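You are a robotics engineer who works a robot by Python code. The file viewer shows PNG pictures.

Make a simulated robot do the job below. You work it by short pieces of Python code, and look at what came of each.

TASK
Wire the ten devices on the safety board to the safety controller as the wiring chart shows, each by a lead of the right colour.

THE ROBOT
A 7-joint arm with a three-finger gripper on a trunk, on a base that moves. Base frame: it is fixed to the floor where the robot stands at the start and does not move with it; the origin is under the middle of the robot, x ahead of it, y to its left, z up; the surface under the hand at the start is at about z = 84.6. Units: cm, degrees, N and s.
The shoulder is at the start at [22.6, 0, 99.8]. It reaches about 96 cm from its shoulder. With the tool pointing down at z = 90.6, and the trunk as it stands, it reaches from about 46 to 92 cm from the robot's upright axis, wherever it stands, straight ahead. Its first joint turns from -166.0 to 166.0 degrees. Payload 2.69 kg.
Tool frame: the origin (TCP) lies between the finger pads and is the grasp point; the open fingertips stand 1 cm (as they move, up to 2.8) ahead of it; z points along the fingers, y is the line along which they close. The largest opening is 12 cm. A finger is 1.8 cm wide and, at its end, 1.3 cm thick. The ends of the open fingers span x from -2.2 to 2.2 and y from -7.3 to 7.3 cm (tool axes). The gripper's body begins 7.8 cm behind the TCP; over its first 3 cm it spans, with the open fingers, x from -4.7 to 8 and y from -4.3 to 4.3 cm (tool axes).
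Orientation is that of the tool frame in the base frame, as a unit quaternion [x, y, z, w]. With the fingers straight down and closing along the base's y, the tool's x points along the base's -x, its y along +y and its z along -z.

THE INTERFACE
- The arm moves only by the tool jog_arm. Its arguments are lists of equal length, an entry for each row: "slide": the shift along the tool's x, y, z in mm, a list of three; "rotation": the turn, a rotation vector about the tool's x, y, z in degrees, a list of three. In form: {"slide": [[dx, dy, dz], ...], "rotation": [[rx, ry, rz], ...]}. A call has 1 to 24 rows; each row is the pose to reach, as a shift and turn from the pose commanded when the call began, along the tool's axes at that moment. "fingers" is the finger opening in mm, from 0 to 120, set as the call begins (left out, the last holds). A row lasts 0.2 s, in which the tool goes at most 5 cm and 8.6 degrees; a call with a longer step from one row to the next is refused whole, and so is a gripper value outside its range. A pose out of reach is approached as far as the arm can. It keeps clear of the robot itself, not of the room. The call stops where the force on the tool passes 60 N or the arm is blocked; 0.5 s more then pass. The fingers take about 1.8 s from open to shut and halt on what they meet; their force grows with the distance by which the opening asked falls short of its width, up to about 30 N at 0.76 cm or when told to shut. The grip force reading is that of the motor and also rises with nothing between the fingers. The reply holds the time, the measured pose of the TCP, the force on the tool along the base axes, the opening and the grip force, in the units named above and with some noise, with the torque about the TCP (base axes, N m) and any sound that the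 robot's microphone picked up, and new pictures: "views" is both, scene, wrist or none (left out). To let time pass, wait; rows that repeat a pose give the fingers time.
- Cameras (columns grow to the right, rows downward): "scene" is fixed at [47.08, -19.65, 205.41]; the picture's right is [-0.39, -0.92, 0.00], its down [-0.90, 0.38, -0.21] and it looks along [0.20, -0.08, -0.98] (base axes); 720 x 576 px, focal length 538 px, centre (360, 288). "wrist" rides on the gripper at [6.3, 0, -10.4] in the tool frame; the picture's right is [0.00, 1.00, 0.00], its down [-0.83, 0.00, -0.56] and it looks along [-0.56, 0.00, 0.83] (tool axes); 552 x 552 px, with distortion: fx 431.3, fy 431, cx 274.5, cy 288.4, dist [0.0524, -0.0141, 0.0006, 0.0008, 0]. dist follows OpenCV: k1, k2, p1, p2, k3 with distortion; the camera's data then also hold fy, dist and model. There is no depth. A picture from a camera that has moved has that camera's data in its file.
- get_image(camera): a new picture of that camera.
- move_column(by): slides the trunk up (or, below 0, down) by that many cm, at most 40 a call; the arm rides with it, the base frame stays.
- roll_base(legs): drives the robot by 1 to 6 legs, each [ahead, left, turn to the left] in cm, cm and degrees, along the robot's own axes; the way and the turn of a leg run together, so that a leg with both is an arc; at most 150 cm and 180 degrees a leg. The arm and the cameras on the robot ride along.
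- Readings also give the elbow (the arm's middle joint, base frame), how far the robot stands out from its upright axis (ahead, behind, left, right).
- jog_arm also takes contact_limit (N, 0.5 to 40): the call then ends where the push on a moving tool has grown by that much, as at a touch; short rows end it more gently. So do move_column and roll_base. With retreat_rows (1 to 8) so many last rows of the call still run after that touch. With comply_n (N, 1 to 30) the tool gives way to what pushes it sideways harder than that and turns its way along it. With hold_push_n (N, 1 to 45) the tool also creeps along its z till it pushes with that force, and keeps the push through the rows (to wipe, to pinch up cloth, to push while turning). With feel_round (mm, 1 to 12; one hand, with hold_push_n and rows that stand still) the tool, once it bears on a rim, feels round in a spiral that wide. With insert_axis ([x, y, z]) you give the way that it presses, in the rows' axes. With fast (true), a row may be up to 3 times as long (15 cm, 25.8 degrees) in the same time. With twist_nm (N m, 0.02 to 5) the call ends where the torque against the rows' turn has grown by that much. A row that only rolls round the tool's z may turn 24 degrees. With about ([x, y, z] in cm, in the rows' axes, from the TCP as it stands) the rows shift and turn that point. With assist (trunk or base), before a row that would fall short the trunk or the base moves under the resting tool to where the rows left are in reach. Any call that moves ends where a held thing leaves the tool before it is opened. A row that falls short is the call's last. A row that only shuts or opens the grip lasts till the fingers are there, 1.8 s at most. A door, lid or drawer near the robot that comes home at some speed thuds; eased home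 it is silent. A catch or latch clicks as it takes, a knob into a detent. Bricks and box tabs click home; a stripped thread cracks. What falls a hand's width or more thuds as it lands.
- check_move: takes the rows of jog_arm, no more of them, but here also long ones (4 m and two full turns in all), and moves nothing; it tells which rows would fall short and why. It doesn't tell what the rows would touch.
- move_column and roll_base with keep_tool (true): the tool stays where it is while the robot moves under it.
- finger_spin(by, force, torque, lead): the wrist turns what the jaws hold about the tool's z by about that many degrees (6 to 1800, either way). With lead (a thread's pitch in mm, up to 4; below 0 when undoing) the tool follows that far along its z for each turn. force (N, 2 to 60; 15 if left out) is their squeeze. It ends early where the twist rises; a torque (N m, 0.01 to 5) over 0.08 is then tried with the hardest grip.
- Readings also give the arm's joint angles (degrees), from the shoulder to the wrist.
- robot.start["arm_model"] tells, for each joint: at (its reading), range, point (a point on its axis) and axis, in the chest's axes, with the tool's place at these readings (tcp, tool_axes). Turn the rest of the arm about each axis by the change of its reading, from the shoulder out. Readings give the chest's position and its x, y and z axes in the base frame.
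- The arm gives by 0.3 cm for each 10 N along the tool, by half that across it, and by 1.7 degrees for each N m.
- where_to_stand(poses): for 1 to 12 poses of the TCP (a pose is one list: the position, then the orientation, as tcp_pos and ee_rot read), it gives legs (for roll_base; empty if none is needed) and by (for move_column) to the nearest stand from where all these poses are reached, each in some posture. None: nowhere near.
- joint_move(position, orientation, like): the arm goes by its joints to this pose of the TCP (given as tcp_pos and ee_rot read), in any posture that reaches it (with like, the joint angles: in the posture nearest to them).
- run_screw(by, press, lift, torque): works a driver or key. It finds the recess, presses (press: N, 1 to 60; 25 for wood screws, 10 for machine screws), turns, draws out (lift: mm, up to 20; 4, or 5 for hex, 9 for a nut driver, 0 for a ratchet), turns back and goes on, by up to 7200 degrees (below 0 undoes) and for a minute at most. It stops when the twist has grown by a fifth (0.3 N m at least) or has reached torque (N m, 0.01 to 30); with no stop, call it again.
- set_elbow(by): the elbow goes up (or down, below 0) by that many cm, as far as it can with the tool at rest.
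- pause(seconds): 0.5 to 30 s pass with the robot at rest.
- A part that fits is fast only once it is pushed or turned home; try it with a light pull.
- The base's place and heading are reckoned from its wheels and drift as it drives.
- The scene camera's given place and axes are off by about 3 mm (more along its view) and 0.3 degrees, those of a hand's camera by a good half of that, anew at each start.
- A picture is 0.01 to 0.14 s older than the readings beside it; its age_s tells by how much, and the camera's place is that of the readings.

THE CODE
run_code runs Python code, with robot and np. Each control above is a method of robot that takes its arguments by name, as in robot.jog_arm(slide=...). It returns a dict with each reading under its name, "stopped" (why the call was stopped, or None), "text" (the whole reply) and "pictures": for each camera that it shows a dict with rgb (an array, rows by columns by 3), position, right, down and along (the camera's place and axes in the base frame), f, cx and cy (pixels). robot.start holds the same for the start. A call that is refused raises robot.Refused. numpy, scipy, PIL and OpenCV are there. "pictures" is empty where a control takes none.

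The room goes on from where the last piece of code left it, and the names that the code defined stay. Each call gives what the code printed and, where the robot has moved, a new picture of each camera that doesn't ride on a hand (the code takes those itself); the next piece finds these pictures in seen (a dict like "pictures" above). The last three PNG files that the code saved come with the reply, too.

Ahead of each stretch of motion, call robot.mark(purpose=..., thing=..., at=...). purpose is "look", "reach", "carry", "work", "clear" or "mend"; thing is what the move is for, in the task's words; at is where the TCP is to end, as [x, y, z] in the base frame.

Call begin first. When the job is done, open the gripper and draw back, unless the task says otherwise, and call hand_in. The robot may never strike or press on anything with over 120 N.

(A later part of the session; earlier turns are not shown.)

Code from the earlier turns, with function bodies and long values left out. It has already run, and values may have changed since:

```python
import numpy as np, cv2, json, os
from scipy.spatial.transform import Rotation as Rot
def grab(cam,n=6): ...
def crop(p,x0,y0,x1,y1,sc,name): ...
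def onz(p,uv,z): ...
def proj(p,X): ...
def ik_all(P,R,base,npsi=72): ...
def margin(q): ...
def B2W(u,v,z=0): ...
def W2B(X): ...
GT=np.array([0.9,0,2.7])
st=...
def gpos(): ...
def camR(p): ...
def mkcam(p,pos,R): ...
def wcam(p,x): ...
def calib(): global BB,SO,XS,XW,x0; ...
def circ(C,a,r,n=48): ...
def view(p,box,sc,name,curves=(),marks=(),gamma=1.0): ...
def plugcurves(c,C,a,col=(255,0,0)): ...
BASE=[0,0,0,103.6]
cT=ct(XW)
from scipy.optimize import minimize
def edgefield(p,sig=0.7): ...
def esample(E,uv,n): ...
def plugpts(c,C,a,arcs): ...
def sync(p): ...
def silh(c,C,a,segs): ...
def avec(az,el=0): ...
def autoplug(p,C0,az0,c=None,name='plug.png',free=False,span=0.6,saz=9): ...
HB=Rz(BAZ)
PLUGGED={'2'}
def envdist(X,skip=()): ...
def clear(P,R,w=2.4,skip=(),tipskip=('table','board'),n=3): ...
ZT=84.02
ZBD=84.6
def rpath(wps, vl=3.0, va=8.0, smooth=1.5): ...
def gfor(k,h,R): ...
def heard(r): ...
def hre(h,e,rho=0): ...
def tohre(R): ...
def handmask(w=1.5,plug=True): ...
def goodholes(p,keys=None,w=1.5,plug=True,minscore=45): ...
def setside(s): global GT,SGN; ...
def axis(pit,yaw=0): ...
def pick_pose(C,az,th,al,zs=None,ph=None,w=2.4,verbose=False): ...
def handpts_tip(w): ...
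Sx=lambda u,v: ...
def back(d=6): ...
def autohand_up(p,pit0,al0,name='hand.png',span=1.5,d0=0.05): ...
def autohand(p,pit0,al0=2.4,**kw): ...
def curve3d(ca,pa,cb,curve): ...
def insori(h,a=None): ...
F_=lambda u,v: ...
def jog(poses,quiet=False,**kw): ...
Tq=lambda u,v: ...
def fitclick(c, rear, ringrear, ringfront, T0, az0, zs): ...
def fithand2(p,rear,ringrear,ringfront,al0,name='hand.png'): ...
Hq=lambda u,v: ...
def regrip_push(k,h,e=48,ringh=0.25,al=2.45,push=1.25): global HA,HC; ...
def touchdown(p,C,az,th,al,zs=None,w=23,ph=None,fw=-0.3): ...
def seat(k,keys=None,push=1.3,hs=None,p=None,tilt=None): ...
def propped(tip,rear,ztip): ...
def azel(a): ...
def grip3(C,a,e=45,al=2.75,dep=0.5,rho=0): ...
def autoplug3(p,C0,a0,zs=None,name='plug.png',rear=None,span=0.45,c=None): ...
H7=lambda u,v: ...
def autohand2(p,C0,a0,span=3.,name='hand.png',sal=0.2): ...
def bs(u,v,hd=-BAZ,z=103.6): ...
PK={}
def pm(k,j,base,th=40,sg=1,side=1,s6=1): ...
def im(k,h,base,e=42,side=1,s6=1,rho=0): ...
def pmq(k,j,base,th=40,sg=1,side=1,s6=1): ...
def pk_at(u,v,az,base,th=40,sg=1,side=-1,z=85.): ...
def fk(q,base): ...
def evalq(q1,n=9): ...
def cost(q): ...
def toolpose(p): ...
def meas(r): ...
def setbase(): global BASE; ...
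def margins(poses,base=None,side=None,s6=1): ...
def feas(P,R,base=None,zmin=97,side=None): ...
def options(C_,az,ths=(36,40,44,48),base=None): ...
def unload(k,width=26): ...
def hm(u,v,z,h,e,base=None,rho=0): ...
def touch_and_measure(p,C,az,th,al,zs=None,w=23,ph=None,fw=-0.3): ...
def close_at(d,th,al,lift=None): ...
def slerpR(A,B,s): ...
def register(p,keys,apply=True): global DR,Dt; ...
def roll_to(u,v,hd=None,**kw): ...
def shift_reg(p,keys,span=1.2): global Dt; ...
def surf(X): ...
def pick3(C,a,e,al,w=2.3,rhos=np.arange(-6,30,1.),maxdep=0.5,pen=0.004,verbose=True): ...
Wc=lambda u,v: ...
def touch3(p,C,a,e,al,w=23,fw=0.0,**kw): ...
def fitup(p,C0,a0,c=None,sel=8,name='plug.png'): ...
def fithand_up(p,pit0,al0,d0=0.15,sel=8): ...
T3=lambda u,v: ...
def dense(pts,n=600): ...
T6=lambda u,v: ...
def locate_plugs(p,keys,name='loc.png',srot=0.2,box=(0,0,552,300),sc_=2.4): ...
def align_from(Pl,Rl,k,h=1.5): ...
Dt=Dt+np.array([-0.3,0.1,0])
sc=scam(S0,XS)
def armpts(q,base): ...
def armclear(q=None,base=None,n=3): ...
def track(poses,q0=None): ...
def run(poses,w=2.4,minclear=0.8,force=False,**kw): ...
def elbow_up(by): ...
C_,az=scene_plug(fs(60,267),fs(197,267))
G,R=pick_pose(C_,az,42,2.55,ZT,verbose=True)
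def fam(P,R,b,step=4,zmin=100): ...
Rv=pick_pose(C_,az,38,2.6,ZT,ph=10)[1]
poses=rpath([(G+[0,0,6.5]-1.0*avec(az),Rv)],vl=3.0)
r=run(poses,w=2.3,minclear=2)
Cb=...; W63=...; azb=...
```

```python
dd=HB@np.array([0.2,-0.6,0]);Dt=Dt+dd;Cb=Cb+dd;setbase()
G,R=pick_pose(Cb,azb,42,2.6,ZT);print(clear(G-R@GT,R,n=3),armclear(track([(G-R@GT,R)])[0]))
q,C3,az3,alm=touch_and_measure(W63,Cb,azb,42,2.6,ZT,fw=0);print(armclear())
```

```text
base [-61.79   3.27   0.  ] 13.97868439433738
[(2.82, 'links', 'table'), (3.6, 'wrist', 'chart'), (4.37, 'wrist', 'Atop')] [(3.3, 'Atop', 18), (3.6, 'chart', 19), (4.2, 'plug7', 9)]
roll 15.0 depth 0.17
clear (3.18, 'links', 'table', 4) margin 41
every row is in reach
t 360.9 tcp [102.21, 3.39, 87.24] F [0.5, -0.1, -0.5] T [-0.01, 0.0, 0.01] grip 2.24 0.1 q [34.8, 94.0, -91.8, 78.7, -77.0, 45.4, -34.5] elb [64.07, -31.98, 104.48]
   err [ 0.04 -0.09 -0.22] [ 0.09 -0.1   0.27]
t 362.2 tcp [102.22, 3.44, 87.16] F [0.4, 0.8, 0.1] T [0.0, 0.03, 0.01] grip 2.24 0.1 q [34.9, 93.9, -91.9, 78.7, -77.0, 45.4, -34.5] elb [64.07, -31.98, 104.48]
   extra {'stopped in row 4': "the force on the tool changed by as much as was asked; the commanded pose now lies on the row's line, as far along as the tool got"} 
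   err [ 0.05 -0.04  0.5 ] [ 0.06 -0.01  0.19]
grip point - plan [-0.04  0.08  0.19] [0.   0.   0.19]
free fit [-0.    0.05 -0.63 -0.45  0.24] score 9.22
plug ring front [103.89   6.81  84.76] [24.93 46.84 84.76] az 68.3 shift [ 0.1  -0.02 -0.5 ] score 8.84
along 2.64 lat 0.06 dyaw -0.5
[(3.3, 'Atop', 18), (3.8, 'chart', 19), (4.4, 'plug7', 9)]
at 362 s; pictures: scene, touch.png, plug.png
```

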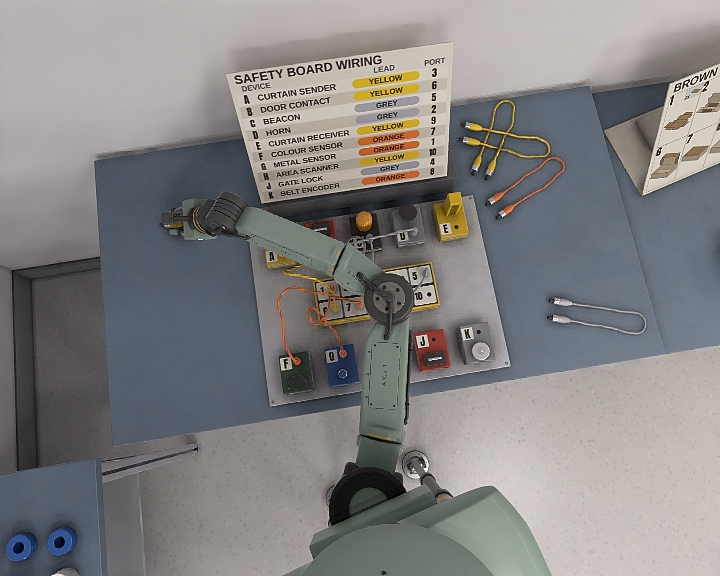

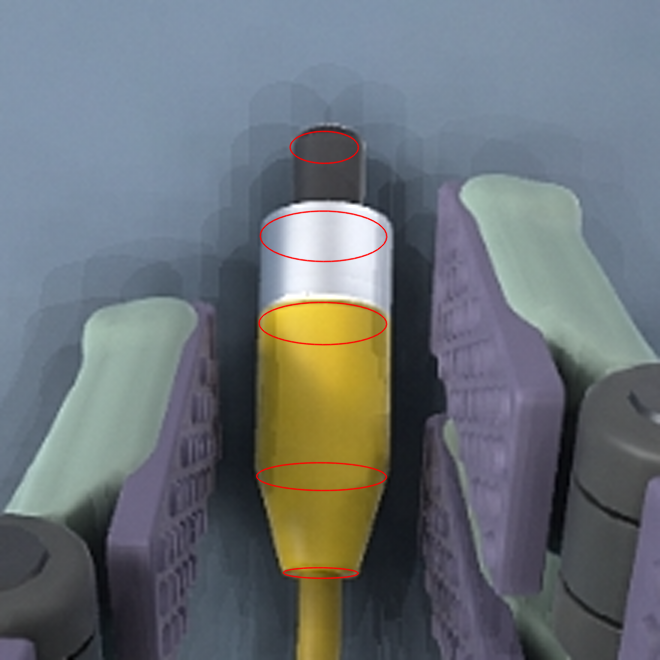

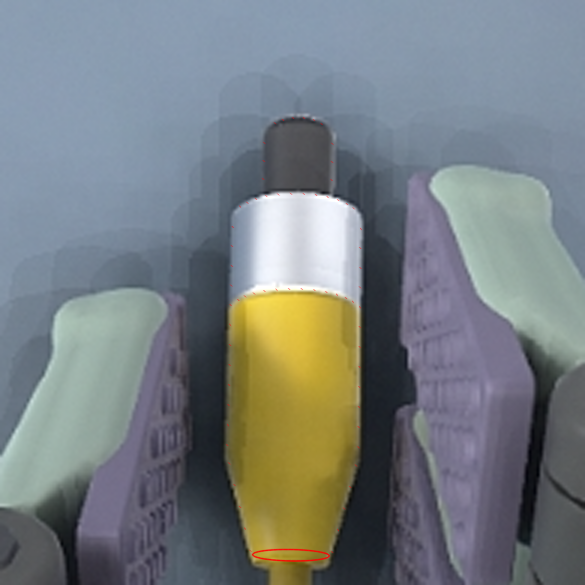

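```python
robot.mark(purpose='carry',thing='yellow lead, second plug to port 3',at=[float(v) for v in np.round(SO['3']+[0,0,4],1)])
r=jog([(st['P'],st['R'])],fingers=0)
W64=grab('wrist',1);sync(W64);HC,HA=fithand_up(W64,42,2.64,0.15,sel=1.5)
if 1.3<r['grip_width']<1.7:
    Ri=insori(60);print(tohre(Ri),clear(SO['3']-Ri@HC,Ri,1.5,n=4))
    wps=[(gpos()+[0,0,4],st['R']),(B2W(20,37,100),hre(66,46,45)),(B2W(17,29,110),hre(70,42,120)),(B2W(11,18,115),hre(70,40,175)),(B2W(4,4,111),Ri),(B2W(2,-0.8,102),Ri),(gfor('3',3.0,Ri),Ri)]
    poses=rpath(wps,vl=3.2,va=8.4)
    r=run(poses,w=1.5,minclear=0.5)
    if r:
        W65=grab('wrist',1);crop(W65,0,0,552,552,2,'w.png');S2=grab('scene',2);fs=view(S2,(240,200,440,360),6,'s.png');HC2,HA2=fithand_up(W65,42,2.64,0.15,sel=2)
```

```text
t 363.0 tcp [102.24, 3.42, 87.21] F [0.6, -0.7, 0.7] T [-0.05, 0.04, 0.04] grip 1.47 29.8 q [34.9, 93.9, -91.9, 78.7, -77.1, 45.4, -34.5] elb [64.22, -32.25, 104.16]
   extra {'mean force': [0.35, -0.03, 1.04]} 
   err [ 0.07 -0.06 -0.09] [-0.04 -0.22  0.1 ]
in hand (up): pitch 41.9 yaw -0.2 along 2.54 depth 0.16 y 0.03 score 7.39 [1.1  0.02 4.28]
[  60.2   41.9 -179.7] [(0.24, 'tips', 'ctl'), (2.42, 'palm', 'plug5'), (2.83, 'tips', 'plug2'), (2.88, 'links', 'plug5')]
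36 rows; clear (3.24, 'tips', 'ctl', 35) arm (4.4, 'chart', 19, 0) margins [42, 43, 45, 44, 43, 41, 40, 39, 38, 37, 36, 35, 35, 35, 34, 34, 34, 33, 32, 32, 31, 31, 28, 24, 21, 19, 20, 21, 21, 22, 24, 28, 30, 29, 28, 27] q end [113.  97. -80. 119. -46.  60. 133.]
every row is in reach
t 367.1 tcp [91.68, -11.07, 110.81] F [-0.4, 0.4, -0.5] T [0.0, 0.0, -0.04] grip 1.47 29.7 q [60.8, 110.6, -73.6, 88.4, -50.1, 61.7, 93.1] elb [51.72, -42.14, 115.45]
   err [ 0.03 -0.23 -0.3 ] [0.19 0.18 0.1 ]
t 371.0 tcp [69.25, -35.45, 95.18] F [-1.2, -0.7, -0.4] T [0.01, 0.0, 0.01] grip 1.49 30.1 q [113.2, 93.0, -77.7, 118.9, -49.1, 62.6, 135.1] elb [21.47, -48.81, 104.45]
   err [-0.03  0.01 -0.3 ] [ 0.02 -0.29  0.11]
arm clear now [(13.5, 'Ktop', 15)]
in hand (up): pitch 40.3 yaw -0.6 along 2.55 depth 0.18 y 0.02 score 7.60 [ 1.16 -0.    4.21]
at 371 s; pictures: scene, w.png, s.png, hand.png
```

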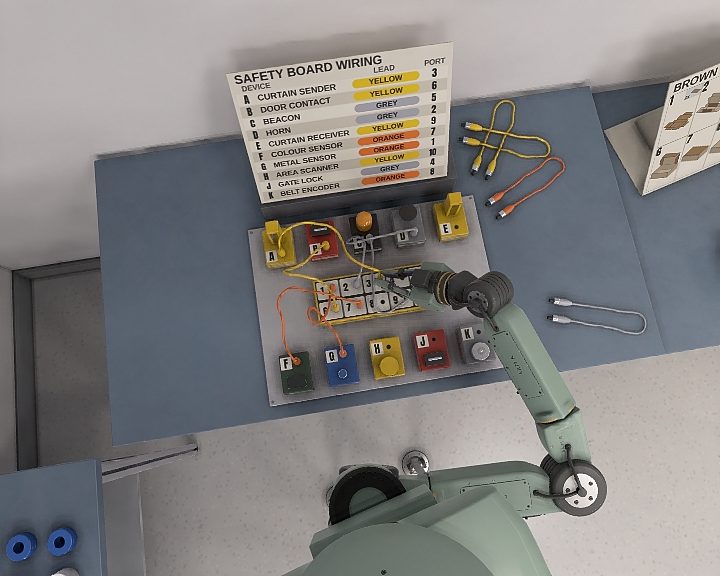

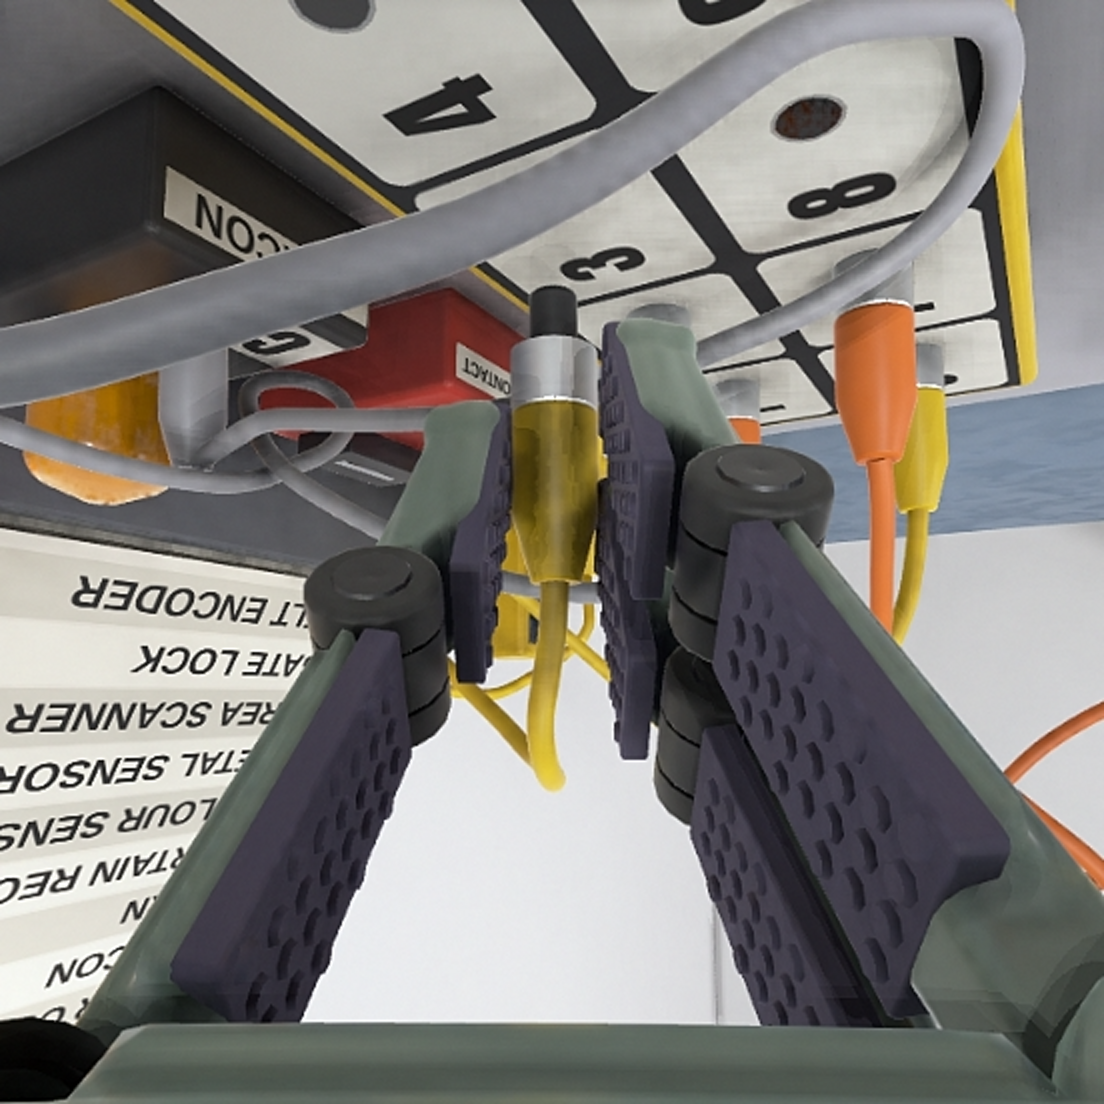

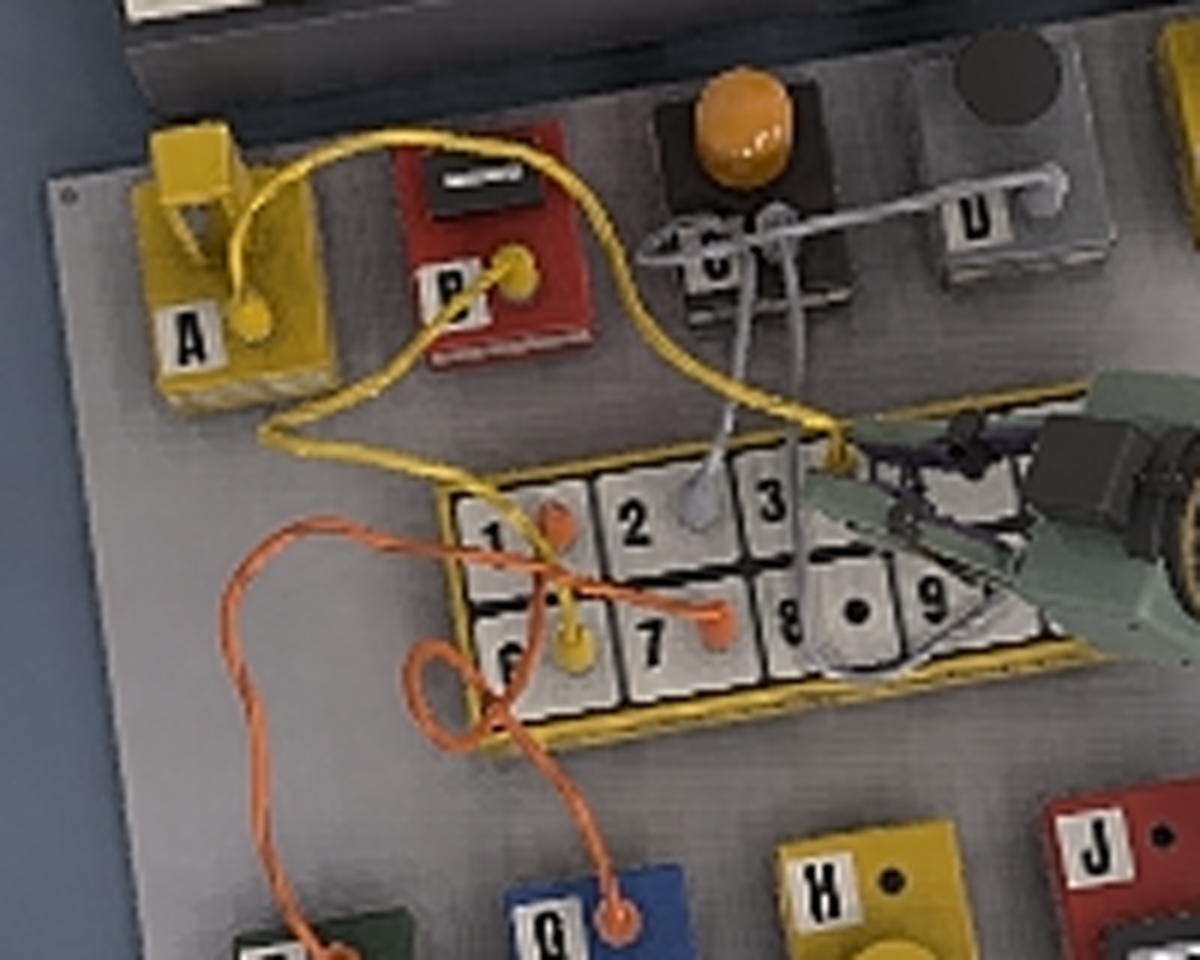

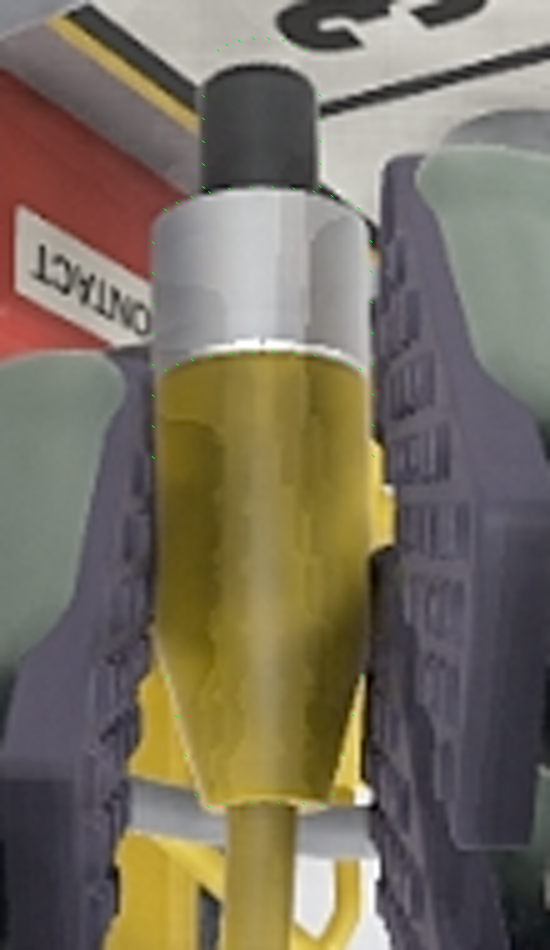

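```python
def locate_mix(p,keys,hk=(),name='loc.png',srot=0.2,box=(0,0,552,300),sc_=2.4,span=0.8):
    P0,R0=toolpose(p);E=edgefield(p);dn=np.array([0,0,-1.])
    def cam(x):
        R=Rot.from_rotvec(np.radians(x[3:])).as_matrix()@R0;P=P0+x[:3];return P,R,mkcam(p,P+R@cT['position'],R@camR(cT))
    def pts(x):
        c=cam(x)[2];U=[];N=[]
        for k in keys:
            u1,n1=silh(c,SO[k],dn,[(-2.7,.745,-0.1,.745,10),(-3.9,.46,-3.0,.69,4)]);u2,n2=plugpts(c,SO[k],dn,[(-1.1,.745,-60,60,10),(-4,.43,-60,60,4)]);U+=[u1,u2];N+=[n1,n2]
        for k in hk:
            u,n=plugpts(c,SO[k],dn,[(0,.445,0,350,30)]);U.append(u);N.append(n)
        U=np.vstack(U);N=np.vstack(N);return np.clip(U,1,550),N
    cost=lambda x:-esample(E,*pts(x)).mean()+0.03*np.sum((x[3:]/srot)**2)+0.03*(x[2]/0.2)**2
    g=np.arange(-span,span+.01,.08);cand=sorted([(cost(np.array([i,j,z,0,0,0])),i,j,z) for i in g for j in g for z in (-.16,-.08,0,.08,.16)])[:4]
    s=min([minimize(cost,[i,j,z,0,0,0],method='Nelder-Mead',options=dict(xatol=2e-3,fatol=1e-3,maxfev=1500,initial_simplex=np.array([i,j,z,0,0,0])+np.vstack([np.zeros(6),np.diag([.04,.04,.04,.15,.15,.15])]))) for _,i,j,z in cand],key=lambda s:s.fun)
    print('shift',s.x,'score %.2f'%-s.fun);P,R,c=cam(s.x)
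    view(p,box,sc_,name,curves=[(np.vstack([q,q+.3]),(0,255,0)) for q in pts(s.x)[0]]+[(proj(c,circ(SO[k],dn,.46)),(255,0,0)) for k in SO if k not in PLUGGED and (SO[k]-c['position'])@c['along']>3]);return P,R
HC,HA=(HC+HC2)/2,(HA+HA2)/np.linalg.norm(HA+HA2)
Pl,Rl=locate_mix(W65,['7','6','C'],['8','4'])
print(Pl+Rl@HC-SO['3'],Rl@HA)
```

```text
shift [-0.5   0.18  0.09 -0.02  0.07 -0.28] score 5.74
[-0.33 -0.06  2.8 ] [-0.01 -0.01 -1.  ]
at 371 s; pictures: loc.png
```

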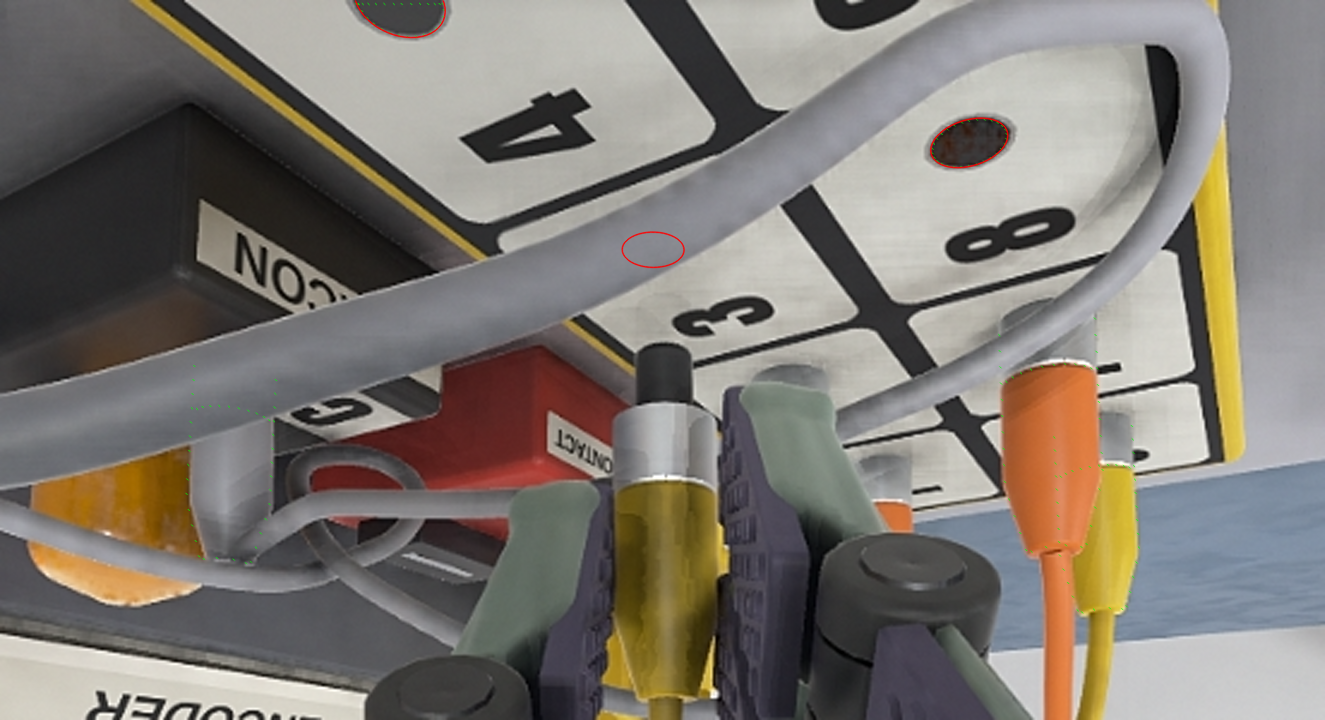

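```python
r=align_from(Pl,Rl,'3')
W66=grab('wrist',1);Pl,Rl=locate_mix(W66,['7','6'],['8','4','3']);print(Pl+Rl@HC-SO['3'],Rl@HA,armclear())
```

```text
now: ring - hole [-0.33 -0.06  2.8 ]
t 371.8 tcp [69.73, -35.62, 93.75] F [0.3, -0.5, -0.6] T [-0.01, 0.01, -0.04] grip 1.49 30.0 q [113.2, 91.7, -79.5, 119.1, -50.0, 61.2, 134.6] elb [21.57, -48.86, 103.64]
   err [ 0.46 -0.16 -0.19] [ 0.16 -0.06 -0.17]
shift [-0.31  0.23  0.01  0.18 -0.06 -0.08] score 6.18
[0.12 0.02 1.43] [ 0.    0.01 -1.  ] [(12.1, 'Ktop', 15), (13.4, 'plug5', 19), (14.1, 'K', 14)]
at 372 s; pictures: scene, loc.png
```

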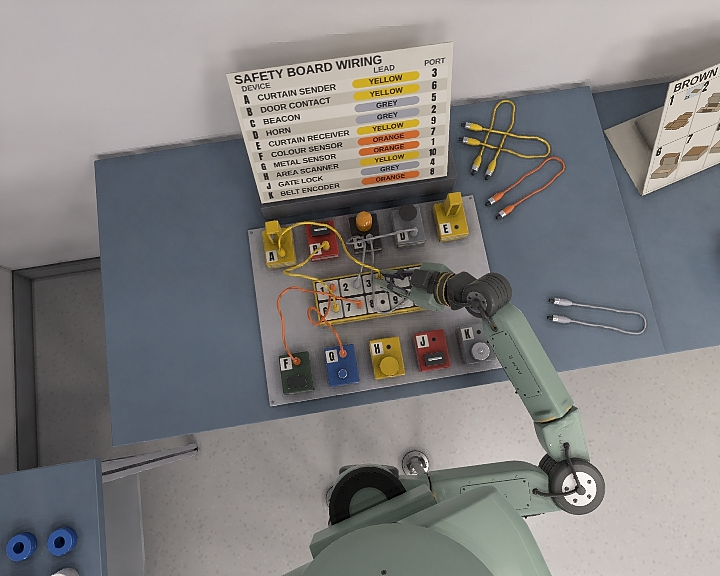

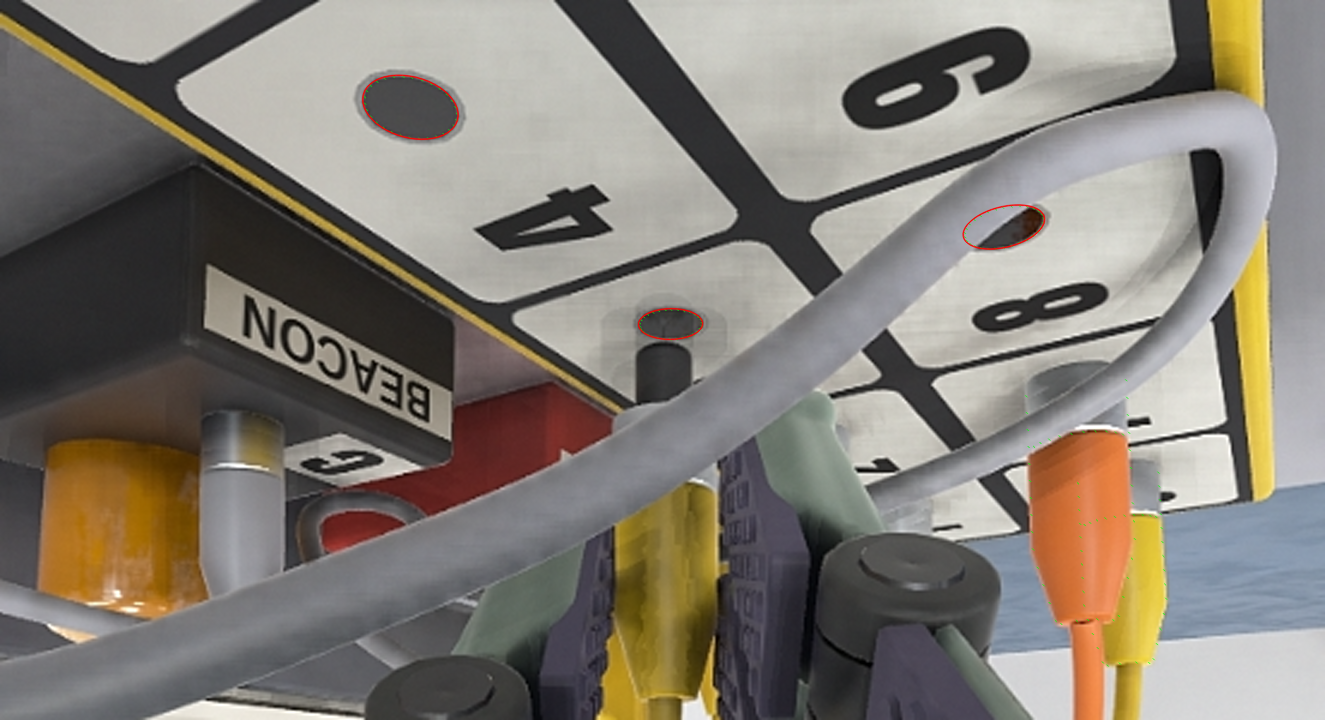

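```python
st['P'],st['R']=Pl,Rl
p=seat('3',hs={},p=W66);print(heard(st['last']))
view(p,(0,0,552,330),2.2,'w.png');S2=grab('scene',3);fs=view(S2,(440,80,670,350),4.5,'s.png')
```

```text
ring - hole [0.12 0.02 1.43]
t 373.7 tcp [69.42, -35.57, 93.09] F [0.5, 0.0, 3.6] T [0.09, -0.08, -0.02] grip 1.49 29.8 q [113.7, 91.0, -80.3, 119.5, -50.5, 60.7, 134.1] elb [21.32, -48.95, 103.05]
   err [ 0.16 -0.09  0.06] [ 0.06 -0.31 -0.04]
finger gap 0.21, tilt 4 -> 0.35
t 376.4 tcp [69.52, -35.58, 92.37] F [1.0, 0.0, 25.7] T [0.46, -0.45, 0.05] grip 1.47 29.5 q [112.8, 92.8, -81.4, 119.5, -51.7, 60.5, 134.8] elb [21.67, -49.23, 103.97]
   extra {'heard': 'snap'} 
   err [ 0.2  -0.16  1.06] [ 0.86 -1.4   0.05]
snap
at 376 s; pictures: scene, w.png, s.png
```

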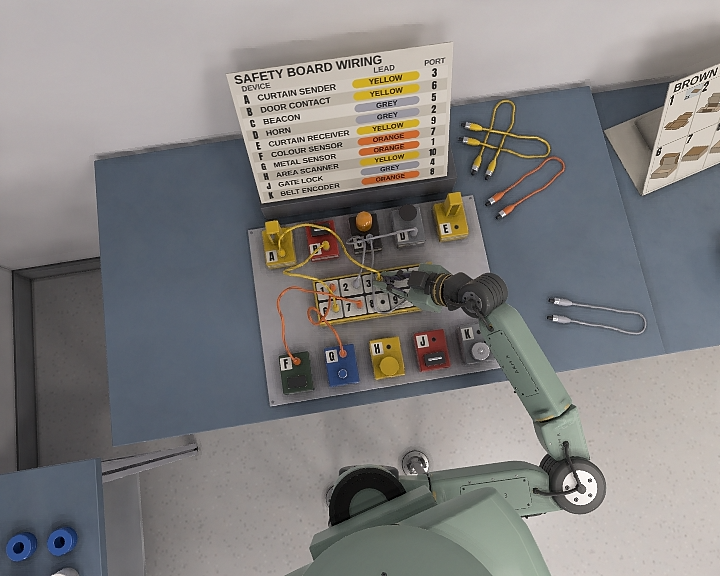

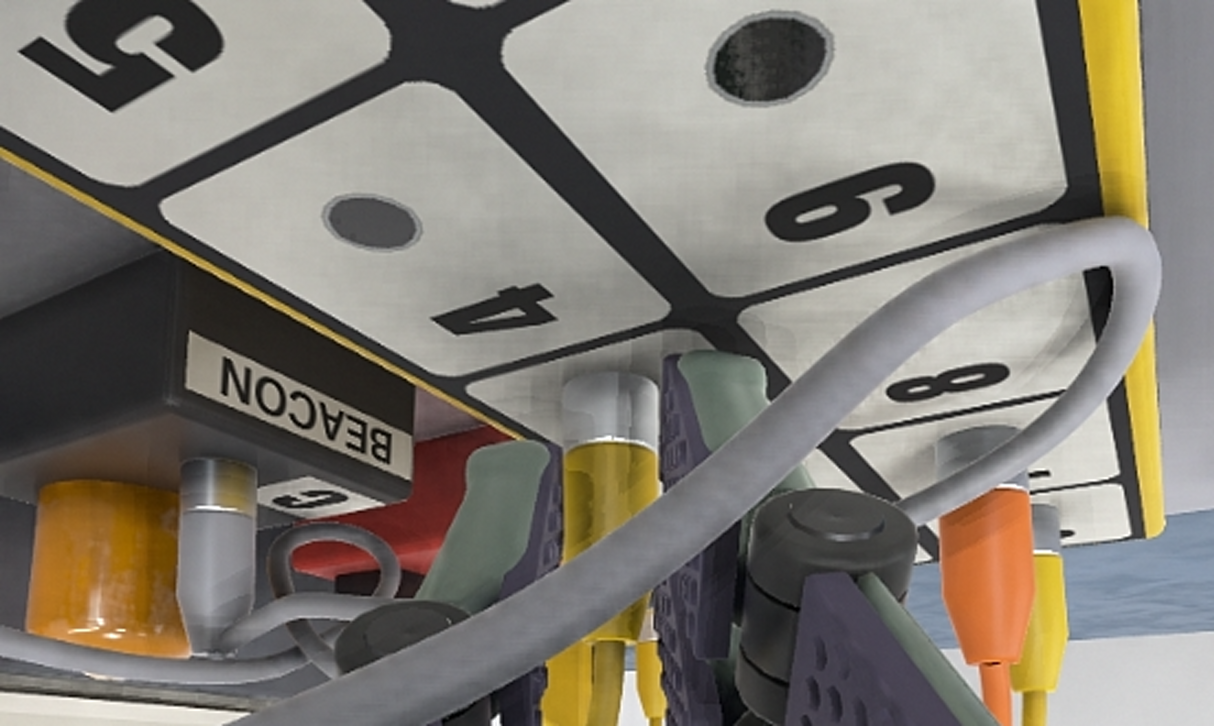

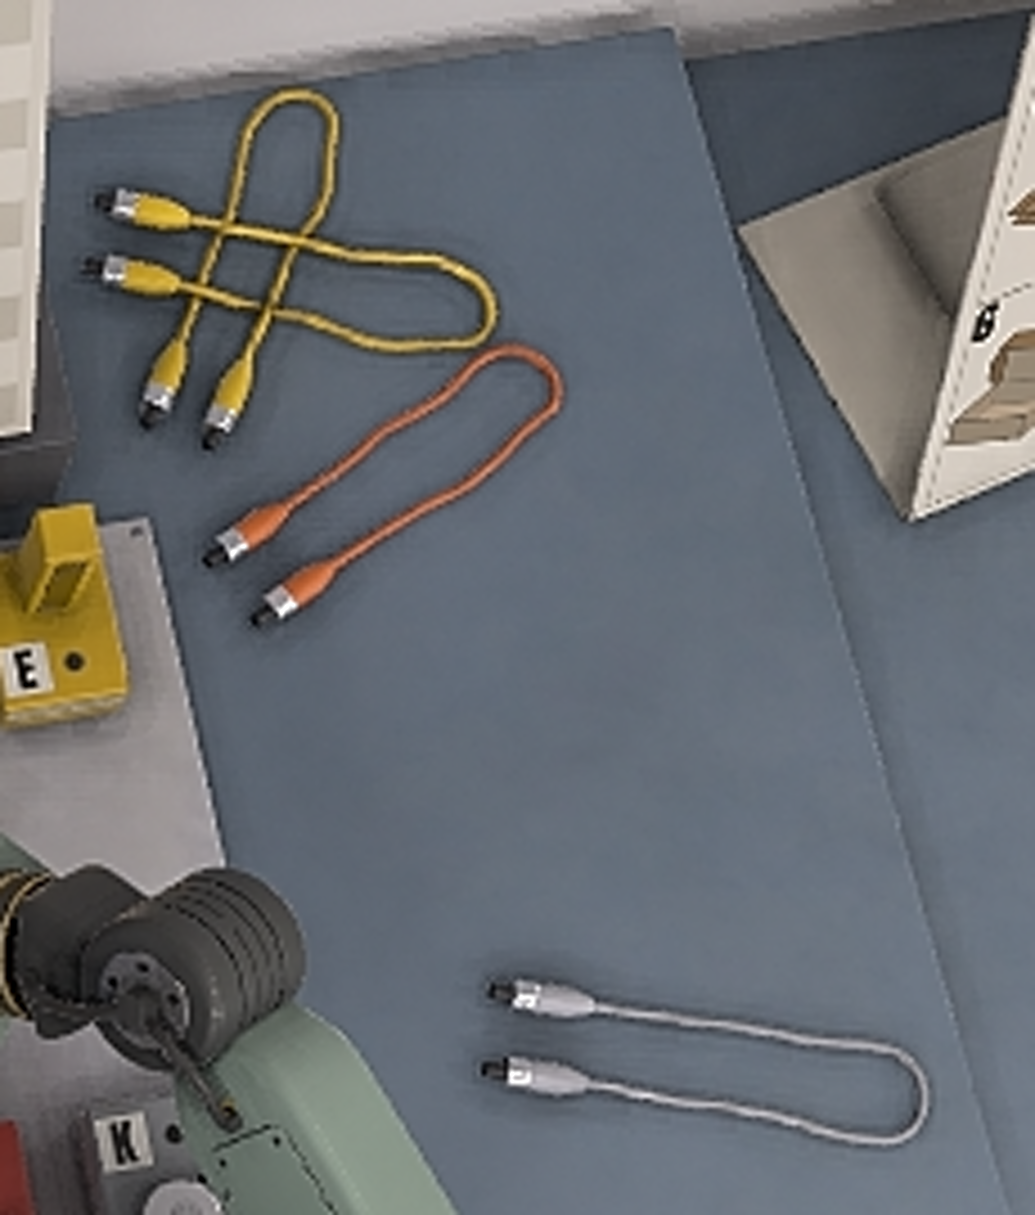

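```python
_env0=envdist if '_env0' not in globals() else _env0
def envdist(X,skip=()):
    D=_env0(X,skip);B=W2B(X);D['wall']=44-B[:,0]
    q=np.maximum(np.array([22,-22.3,0])-B,B-np.array([42,24,92.5]));D['stand']=np.linalg.norm(np.maximum(q,0),axis=1)+np.minimum(q.max(1),0);return D
print('stand corners',W2B(onz(sc,(440+75/4.5,80+440/4.5),92.5)),W2B(onz(sc,(440+55/4.5,80+500/4.5),84)),'table back',W2B(onz(sc,(440+672/4.5,80+28/4.5),84)),W2B(onz(sc,(440+60/4.5,80+122/4.5),84)))
for u in (-62,-68,-74,-80):
    for v in (-40,-30,-20,-10):
        b=bs(u,v,14,102.5)
        print((u,v),'g3',pm('g3',1,b,40,1,-1),'J',[im('J',h,b,side=-1) for h in (75,90,105)],'2nd',[pk_at(-3,-28,a,b,38) for a in (-150,-120,-90,-60)],'4',[im('4',h,b,side=-1) for h in (45,55)])
PLUGGED.add('3')
for k,hh in (('J',(60,75,90,105,120)),('4',(30,40,50,60,120,130,140))):
  for h in hh:
    R_=hre(h,41);P=SO[k]+[0,0,2.6]-R_@np.array([.9,0,2.7]);print(k,h,clear(P,R_,2.3,tipskip=('ctl','J'),n=2))
```

```text
stand corners [ 22.18 -21.47  92.5 ] [ 22.45 -21.92  84.  ] table back [ 44.38 -61.47  84.  ] [ 44.29 -26.62  84.  ]
(-62, -40) g3 15 J [-1, 2, 11] 2nd [7, 6, 6, 5] 4 [8, 11]
(-62, -30) g3 26 J [-1, 2, 11] 2nd [7, 6, 7, -1] 4 [3, 7]
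(-62, -20) g3 20 J [0, 8, 16] 2nd [6, 7, 8, -1] 4 [3, 8]
(-62, -10) g3 14 J [11, 19, 25] 2nd [5, 9, 10, 1] 4 [9, 15]
(-68, -40) g3 24 J [4, 12, 22] 2nd [6, 5, 7, 11] 4 [18, 21]
(-68, -30) g3 27 J [4, 13, 22] 2nd [5, 7, 9, 8] 4 [13, 18]
(-68, -20) g3 20 J [9, 18, 27] 2nd [6, 8, 12, 6] 4 [13, 19]
(-68, -10) g3 13 J [19, 28, 26] 2nd [7, 10, 14, 11] 4 [18, 25]
(-74, -40) g3 32 J [14, 23, 34] 2nd [5, 7, 8, 13] 4 [29, 32]
(-74, -30) g3 26 J [14, 24, 34] 2nd [6, 6, 11, 17] 4 [24, 29]
(-74, -20) g3 20 J [19, 28, 31] 2nd [6, 8, 12, 17] 4 [24, 30]
(-74, -10) g3 12 J [28, 31, 24] 2nd [7, 11, 16, 21] 4 [29, 36]
(-80, -40) g3 32 J [25, 35, 37] 2nd [3, 8, 10, 17] 4 [40, 44]
(-80, -30) g3 26 J [25, 35, 33] 2nd [7, 9, 12, 18] 4 [36, 41]
(-80, -20) g3 19 J [29, 35, 29] 2nd [8, 9, 13, 23] 4 [36, 42]
(-80, -10) g3 7 J [37, 31, 23] 2nd [10, 12, 18, 29] 4 [41, 42]
J 60 [(0.22, 'tips', 'Jtop'), (2.41, 'tips', 'K')]
J 75 [(0.33, 'tips', 'Jtop'), (2.55, 'tips', 'K')]
J 90 [(0.62, 'tips', 'Jtop'), (2.88, 'tips', 'K')]
J 105 [(0.94, 'tips', 'Jtop'), (3.21, 'tips', 'K')]
J 120 [(1.35, 'tips', 'Jtop'), (3.01, 'links', 'ctl')]
4 30 [(1.31, 'tips', 'plug5'), (1.34, 'links', 'plug5')]
4 40 [(0.6, 'links', 'plug5'), (0.79, 'tips', 'plug5')]
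4 50 [(-0.02, 'links', 'plug5'), (0.15, 'tips', 'plug5')]
4 60 [(-0.58, 'tips', 'plug5'), (-0.25, 'links', 'plug5')]
4 120 [(-0.26, 'links', 'plug5'), (0.11, 'tips', 'plug5')]
4 130 [(-0.16, 'links', 'plug5'), (0.38, 'tips', 'plug5')]
4 140 [(0.56, 'links', 'plug5'), (0.8, 'tips', 'plug5')]
at 376 s; pictures: none, as the robot has not moved
```

```python
Dt=Dt+np.array([-0.3,0.15,0])
unload('3',width=23);setbase()
setside(1);C_,az=PK['g3',1];G,R=pick_pose(C_,az,41,2.52,ZT);Rv=pick_pose(C_,az,33,2.6,ZT,ph=8)[1]
robot.mark(purpose='reach',thing='grey lead, first plug (for gate lock J)',at=[float(v) for v in np.round(G-R@GT,1)])
poses=rpath([(gpos()-4*st['R'][:,2]+[0,0,1.5],st['R']),(B2W(0,-9,102),slerpR(st['R'],Rv,.3)),(B2W(1,-17,103),slerpR(st['R'],Rv,.6))],vl=3.4)
r=run(poses,w=2.3,minclear=0.3)
if r:
    d=B2W(-78,-20,0)-[BASE[0],BASE[1],0]
    cl=[(armclear(base=[BASE[0]+d[0]*s,BASE[1]+d[1]*s,BASE[2],102],n=1)[0][0],clear(st['P']+d*s,st['R'],n=1)[0][0]) for s in (.33,.66,1)];print(cl)
    if min(min(c) for c in cl)>5:
        r=roll_to(-78,-20)
        poses=rpath([(G+[0,0,6.5]-2*avec(az),Rv)],vl=3.0)
        r=run(poses,w=2.3)
        if r:
            W67=grab('wrist',1);view(W67,(0,0,552,552),1.5,'w.png',plugcurves(wcam(W67,XW),C_,avec(az)));Cb,azb=autoplug(W67,C_,az,free=True,span=1.0)
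```

```text
t 377.1 tcp [69.57, -35.57, 92.4] F [0.5, -0.2, 2.0] T [0.03, -0.08, -0.01] grip 1.47 29.6 q [112.4, 93.9, -81.2, 119.4, -51.7, 61.0, 135.6] elb [22.0, -49.32, 104.83]
   err [-0.05  0.    0.01] [ 0.25 -0.2   0.28]
base [-62.12   3.34   0.  ] 13.97868439433738
9 rows; clear (0.51, 'tips', 'plug3', 0) arm (13.3, 'Ktop', 15, 0) margins [28, 29, 32, 33, 29, 24, 21, 19, 18] q end [104. 105. -74.  81. -40.  97. 118.]
every row is in reach
t 379.9 tcp [65.48, -50.11, 105.65] F [-0.4, -0.1, 0.4] T [0.0, -0.03, 0.02] grip 2.29 0.1 q [104.3, 104.6, -72.5, 81.5, -39.9, 97.8, 118.8] elb [27.11, -48.93, 111.52]
   err [-0.18  0.41 -0.03] [ 0.18 -0.01  0.05]
arm clear now [(19.5, 'Htop', 0)]
[(23.9, 14.81), (27.7, 16.88), (31.4, 21.67)]
t 382.2 tcp [44.72, -69.34, 105.56] F [-0.1, -0.6, 0.0] T [-0.03, -0.04, 0.0] grip 2.29 0.0 q [104.2, 104.7, -72.5, 81.6, -40.0, 97.7, 118.8] elb [6.21, -67.99, 112.01]
base [-78.08 -19.67   0.  ] 13.878684394337379
grip at [-14.66 -40.45 103.21]
6 rows; clear (10.13, 'links', 'table', 5) arm (22.3, 'table', 14, 5) margins [18, 19, 20, 20, 21, 21] q end [ 98.  98. -83.  77. -49.  97. 109.]
every row is in reach
t 383.8 tcp [46.2, -71.51, 93.47] F [-0.3, 1.1, -0.6] T [0.02, 0.01, 0.0] grip 2.29 0.0 q [99.5, 98.1, -82.4, 80.2, -49.2, 96.4, 110.2] elb [8.84, -69.35, 107.1]
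   err [-0.18  0.26 -0.34] [-0.17 -0.21  0.01]
arm clear now [(22.3, 'table', 15)]
free fit [ 0.21 -0.58 -0.15  0.67 -0.02] score 7.80
plug ring front [ 48.88 -67.16  84.76] [-10.95 -38.07  84.76] az 58.6 shift [ 0.19 -0.58 -0.16] score 7.77
at 384 s; pictures: scene, w.png, plug.png
```

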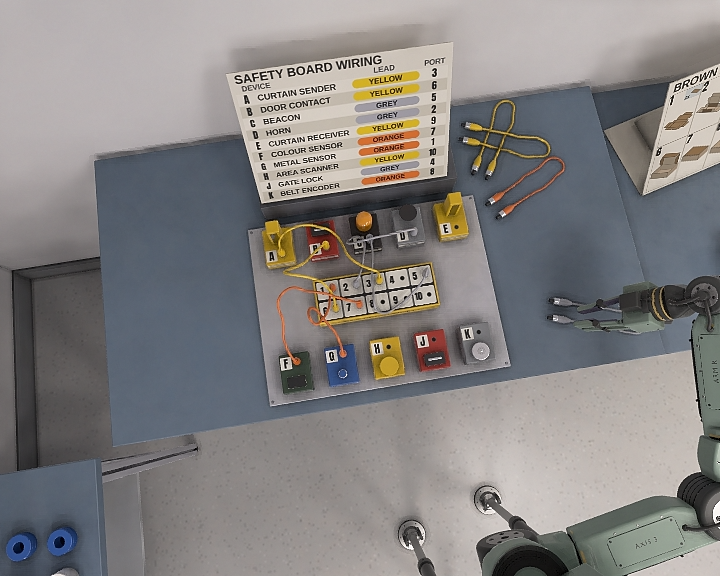

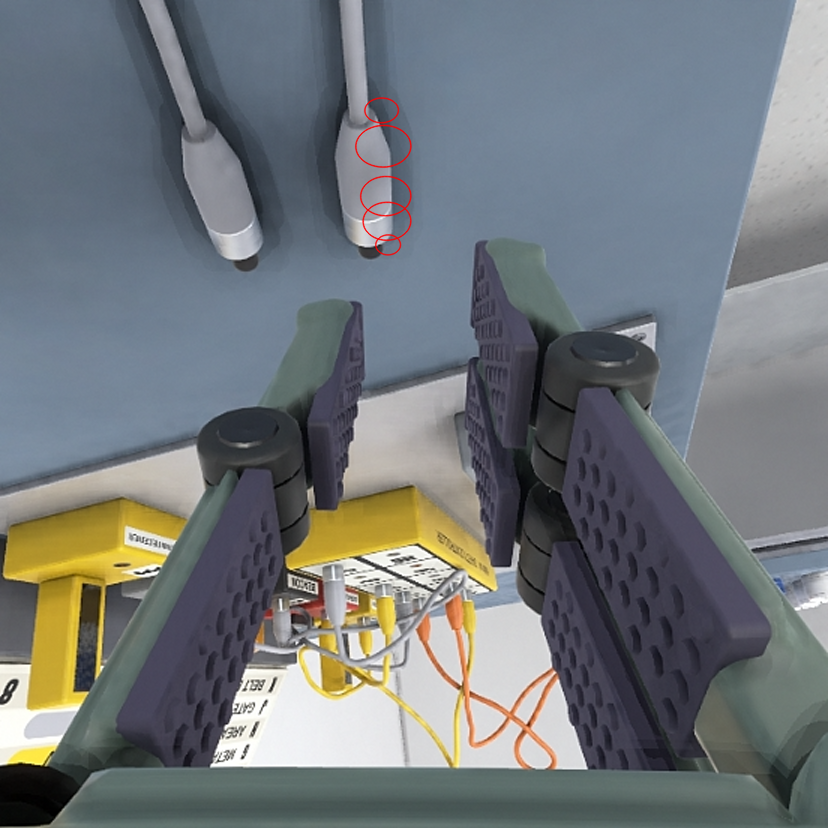

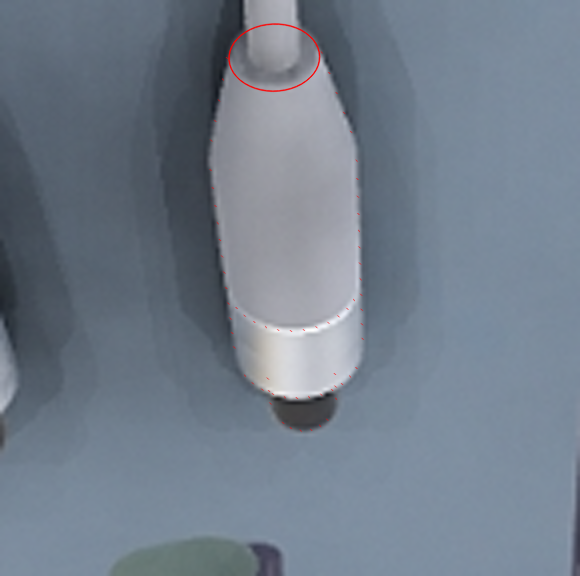

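```python
def pick_flat(p,Cb,azb,th,al,what,k,zs=ZT):
    global HC,HA
    q,C3,az3,alm=touch_and_measure(p,Cb,azb,th,al,zs)
    Pc,Rc=toolpose(q);ok=abs(az3-azb)<3 and 2.45<alm<3.0 and abs((C3-Pc-Rc@GT)@Rc[:,1])<0.3
    if not ok: print('CHECK');return q,False
    robot.mark(purpose='carry',thing=what,at=[float(v) for v in np.round(SO[k]+[0,0,4],1)])
    p,HC,HA=close_at(max(0,alm-2.76)*avec(az3),th,min(alm,2.76)-0.12);return p,HC is not None
W68,ok=pick_flat(W67,Cb,azb,41,2.52,'grey lead, first plug to gate lock J','J')
if ok:
    print(tohre(st['R']))
    for h in (75,90,105):
        Ri=insori(h);print(h,clear(SO['J']-Ri@HC,Ri,1.5,n=3),feas(SO['J']-Ri@HC,Ri))
```

```text
roll 15.0 depth 0.18
clear (3.22, 'links', 'table', 4) margin 21
every row is in reach
t 385.4 tcp [47.86, -70.76, 87.53] F [-0.2, 0.8, 0.4] T [0.0, 0.03, 0.01] grip 2.29 0.0 q [95.6, 91.1, -86.7, 74.1, -46.5, 97.0, 110.3] elb [11.68, -70.27, 102.6]
   err [-0.21 -0.09  0.07] [ 0.24  0.31 -0.12]
t 387.1 tcp [47.83, -70.62, 87.14] F [-0.1, 0.1, 0.0] T [0.03, -0.02, 0.01] grip 2.29 0.2 q [95.7, 90.8, -86.9, 74.3, -46.8, 96.7, 110.1] elb [11.4, -70.09, 102.21]
   extra {'stopped in row 6': "the force on the tool changed by as much as was asked; the commanded pose now lies on the row's line, as far along as the tool got"} 
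   err [-0.24  0.05  0.48] [ 0.11  0.23 -0.05]
grip point - plan [-0.17 -0.14  0.05] [0.   0.   0.05]
free fit [ 0.04  0.13 -0.5   1.02 -0.01] score 5.57
plug ring front [ 48.79 -67.08  84.76] [-11.05 -38.01  84.76] az 58.4 shift [ 0.02  0.12 -0.22] score 5.46
along 2.75 lat 0.04 dyaw -0.2
t 387.9 tcp [47.82, -70.62, 87.16] F [-1.0, 0.0, 1.2] T [0.0, 0.05, -0.02] grip 1.51 29.3 q [95.7, 90.8, -87.0, 74.3, -46.7, 96.8, 110.1] elb [11.4, -70.09, 102.21]
   extra {'mean force': [-0.21, 0.02, 0.56]} 
   err [-0.25  0.05 -0.  ] [ 0.14  0.5  -0.05]
in hand: pitch 40.8 yaw 0.1 along 2.69 depth 0.14 y 0.02 score 5.78 [-1.23  0.02  4.35]
[  88.9   46.8 -157.8]
75 [(0.34, 'tips', 'J'), (0.74, 'tips', 'Jtop'), (2.77, 'tips', 'K')] 26
90 [(0.35, 'tips', 'J'), (1.0, 'tips', 'Jtop'), (3.03, 'tips', 'K')] 36
105 [(0.35, 'tips', 'J'), (1.28, 'tips', 'Jtop'), (3.25, 'tips', 'K')] 33
at 388 s; pictures: scene, touch.png, plug.png, hand.png
```

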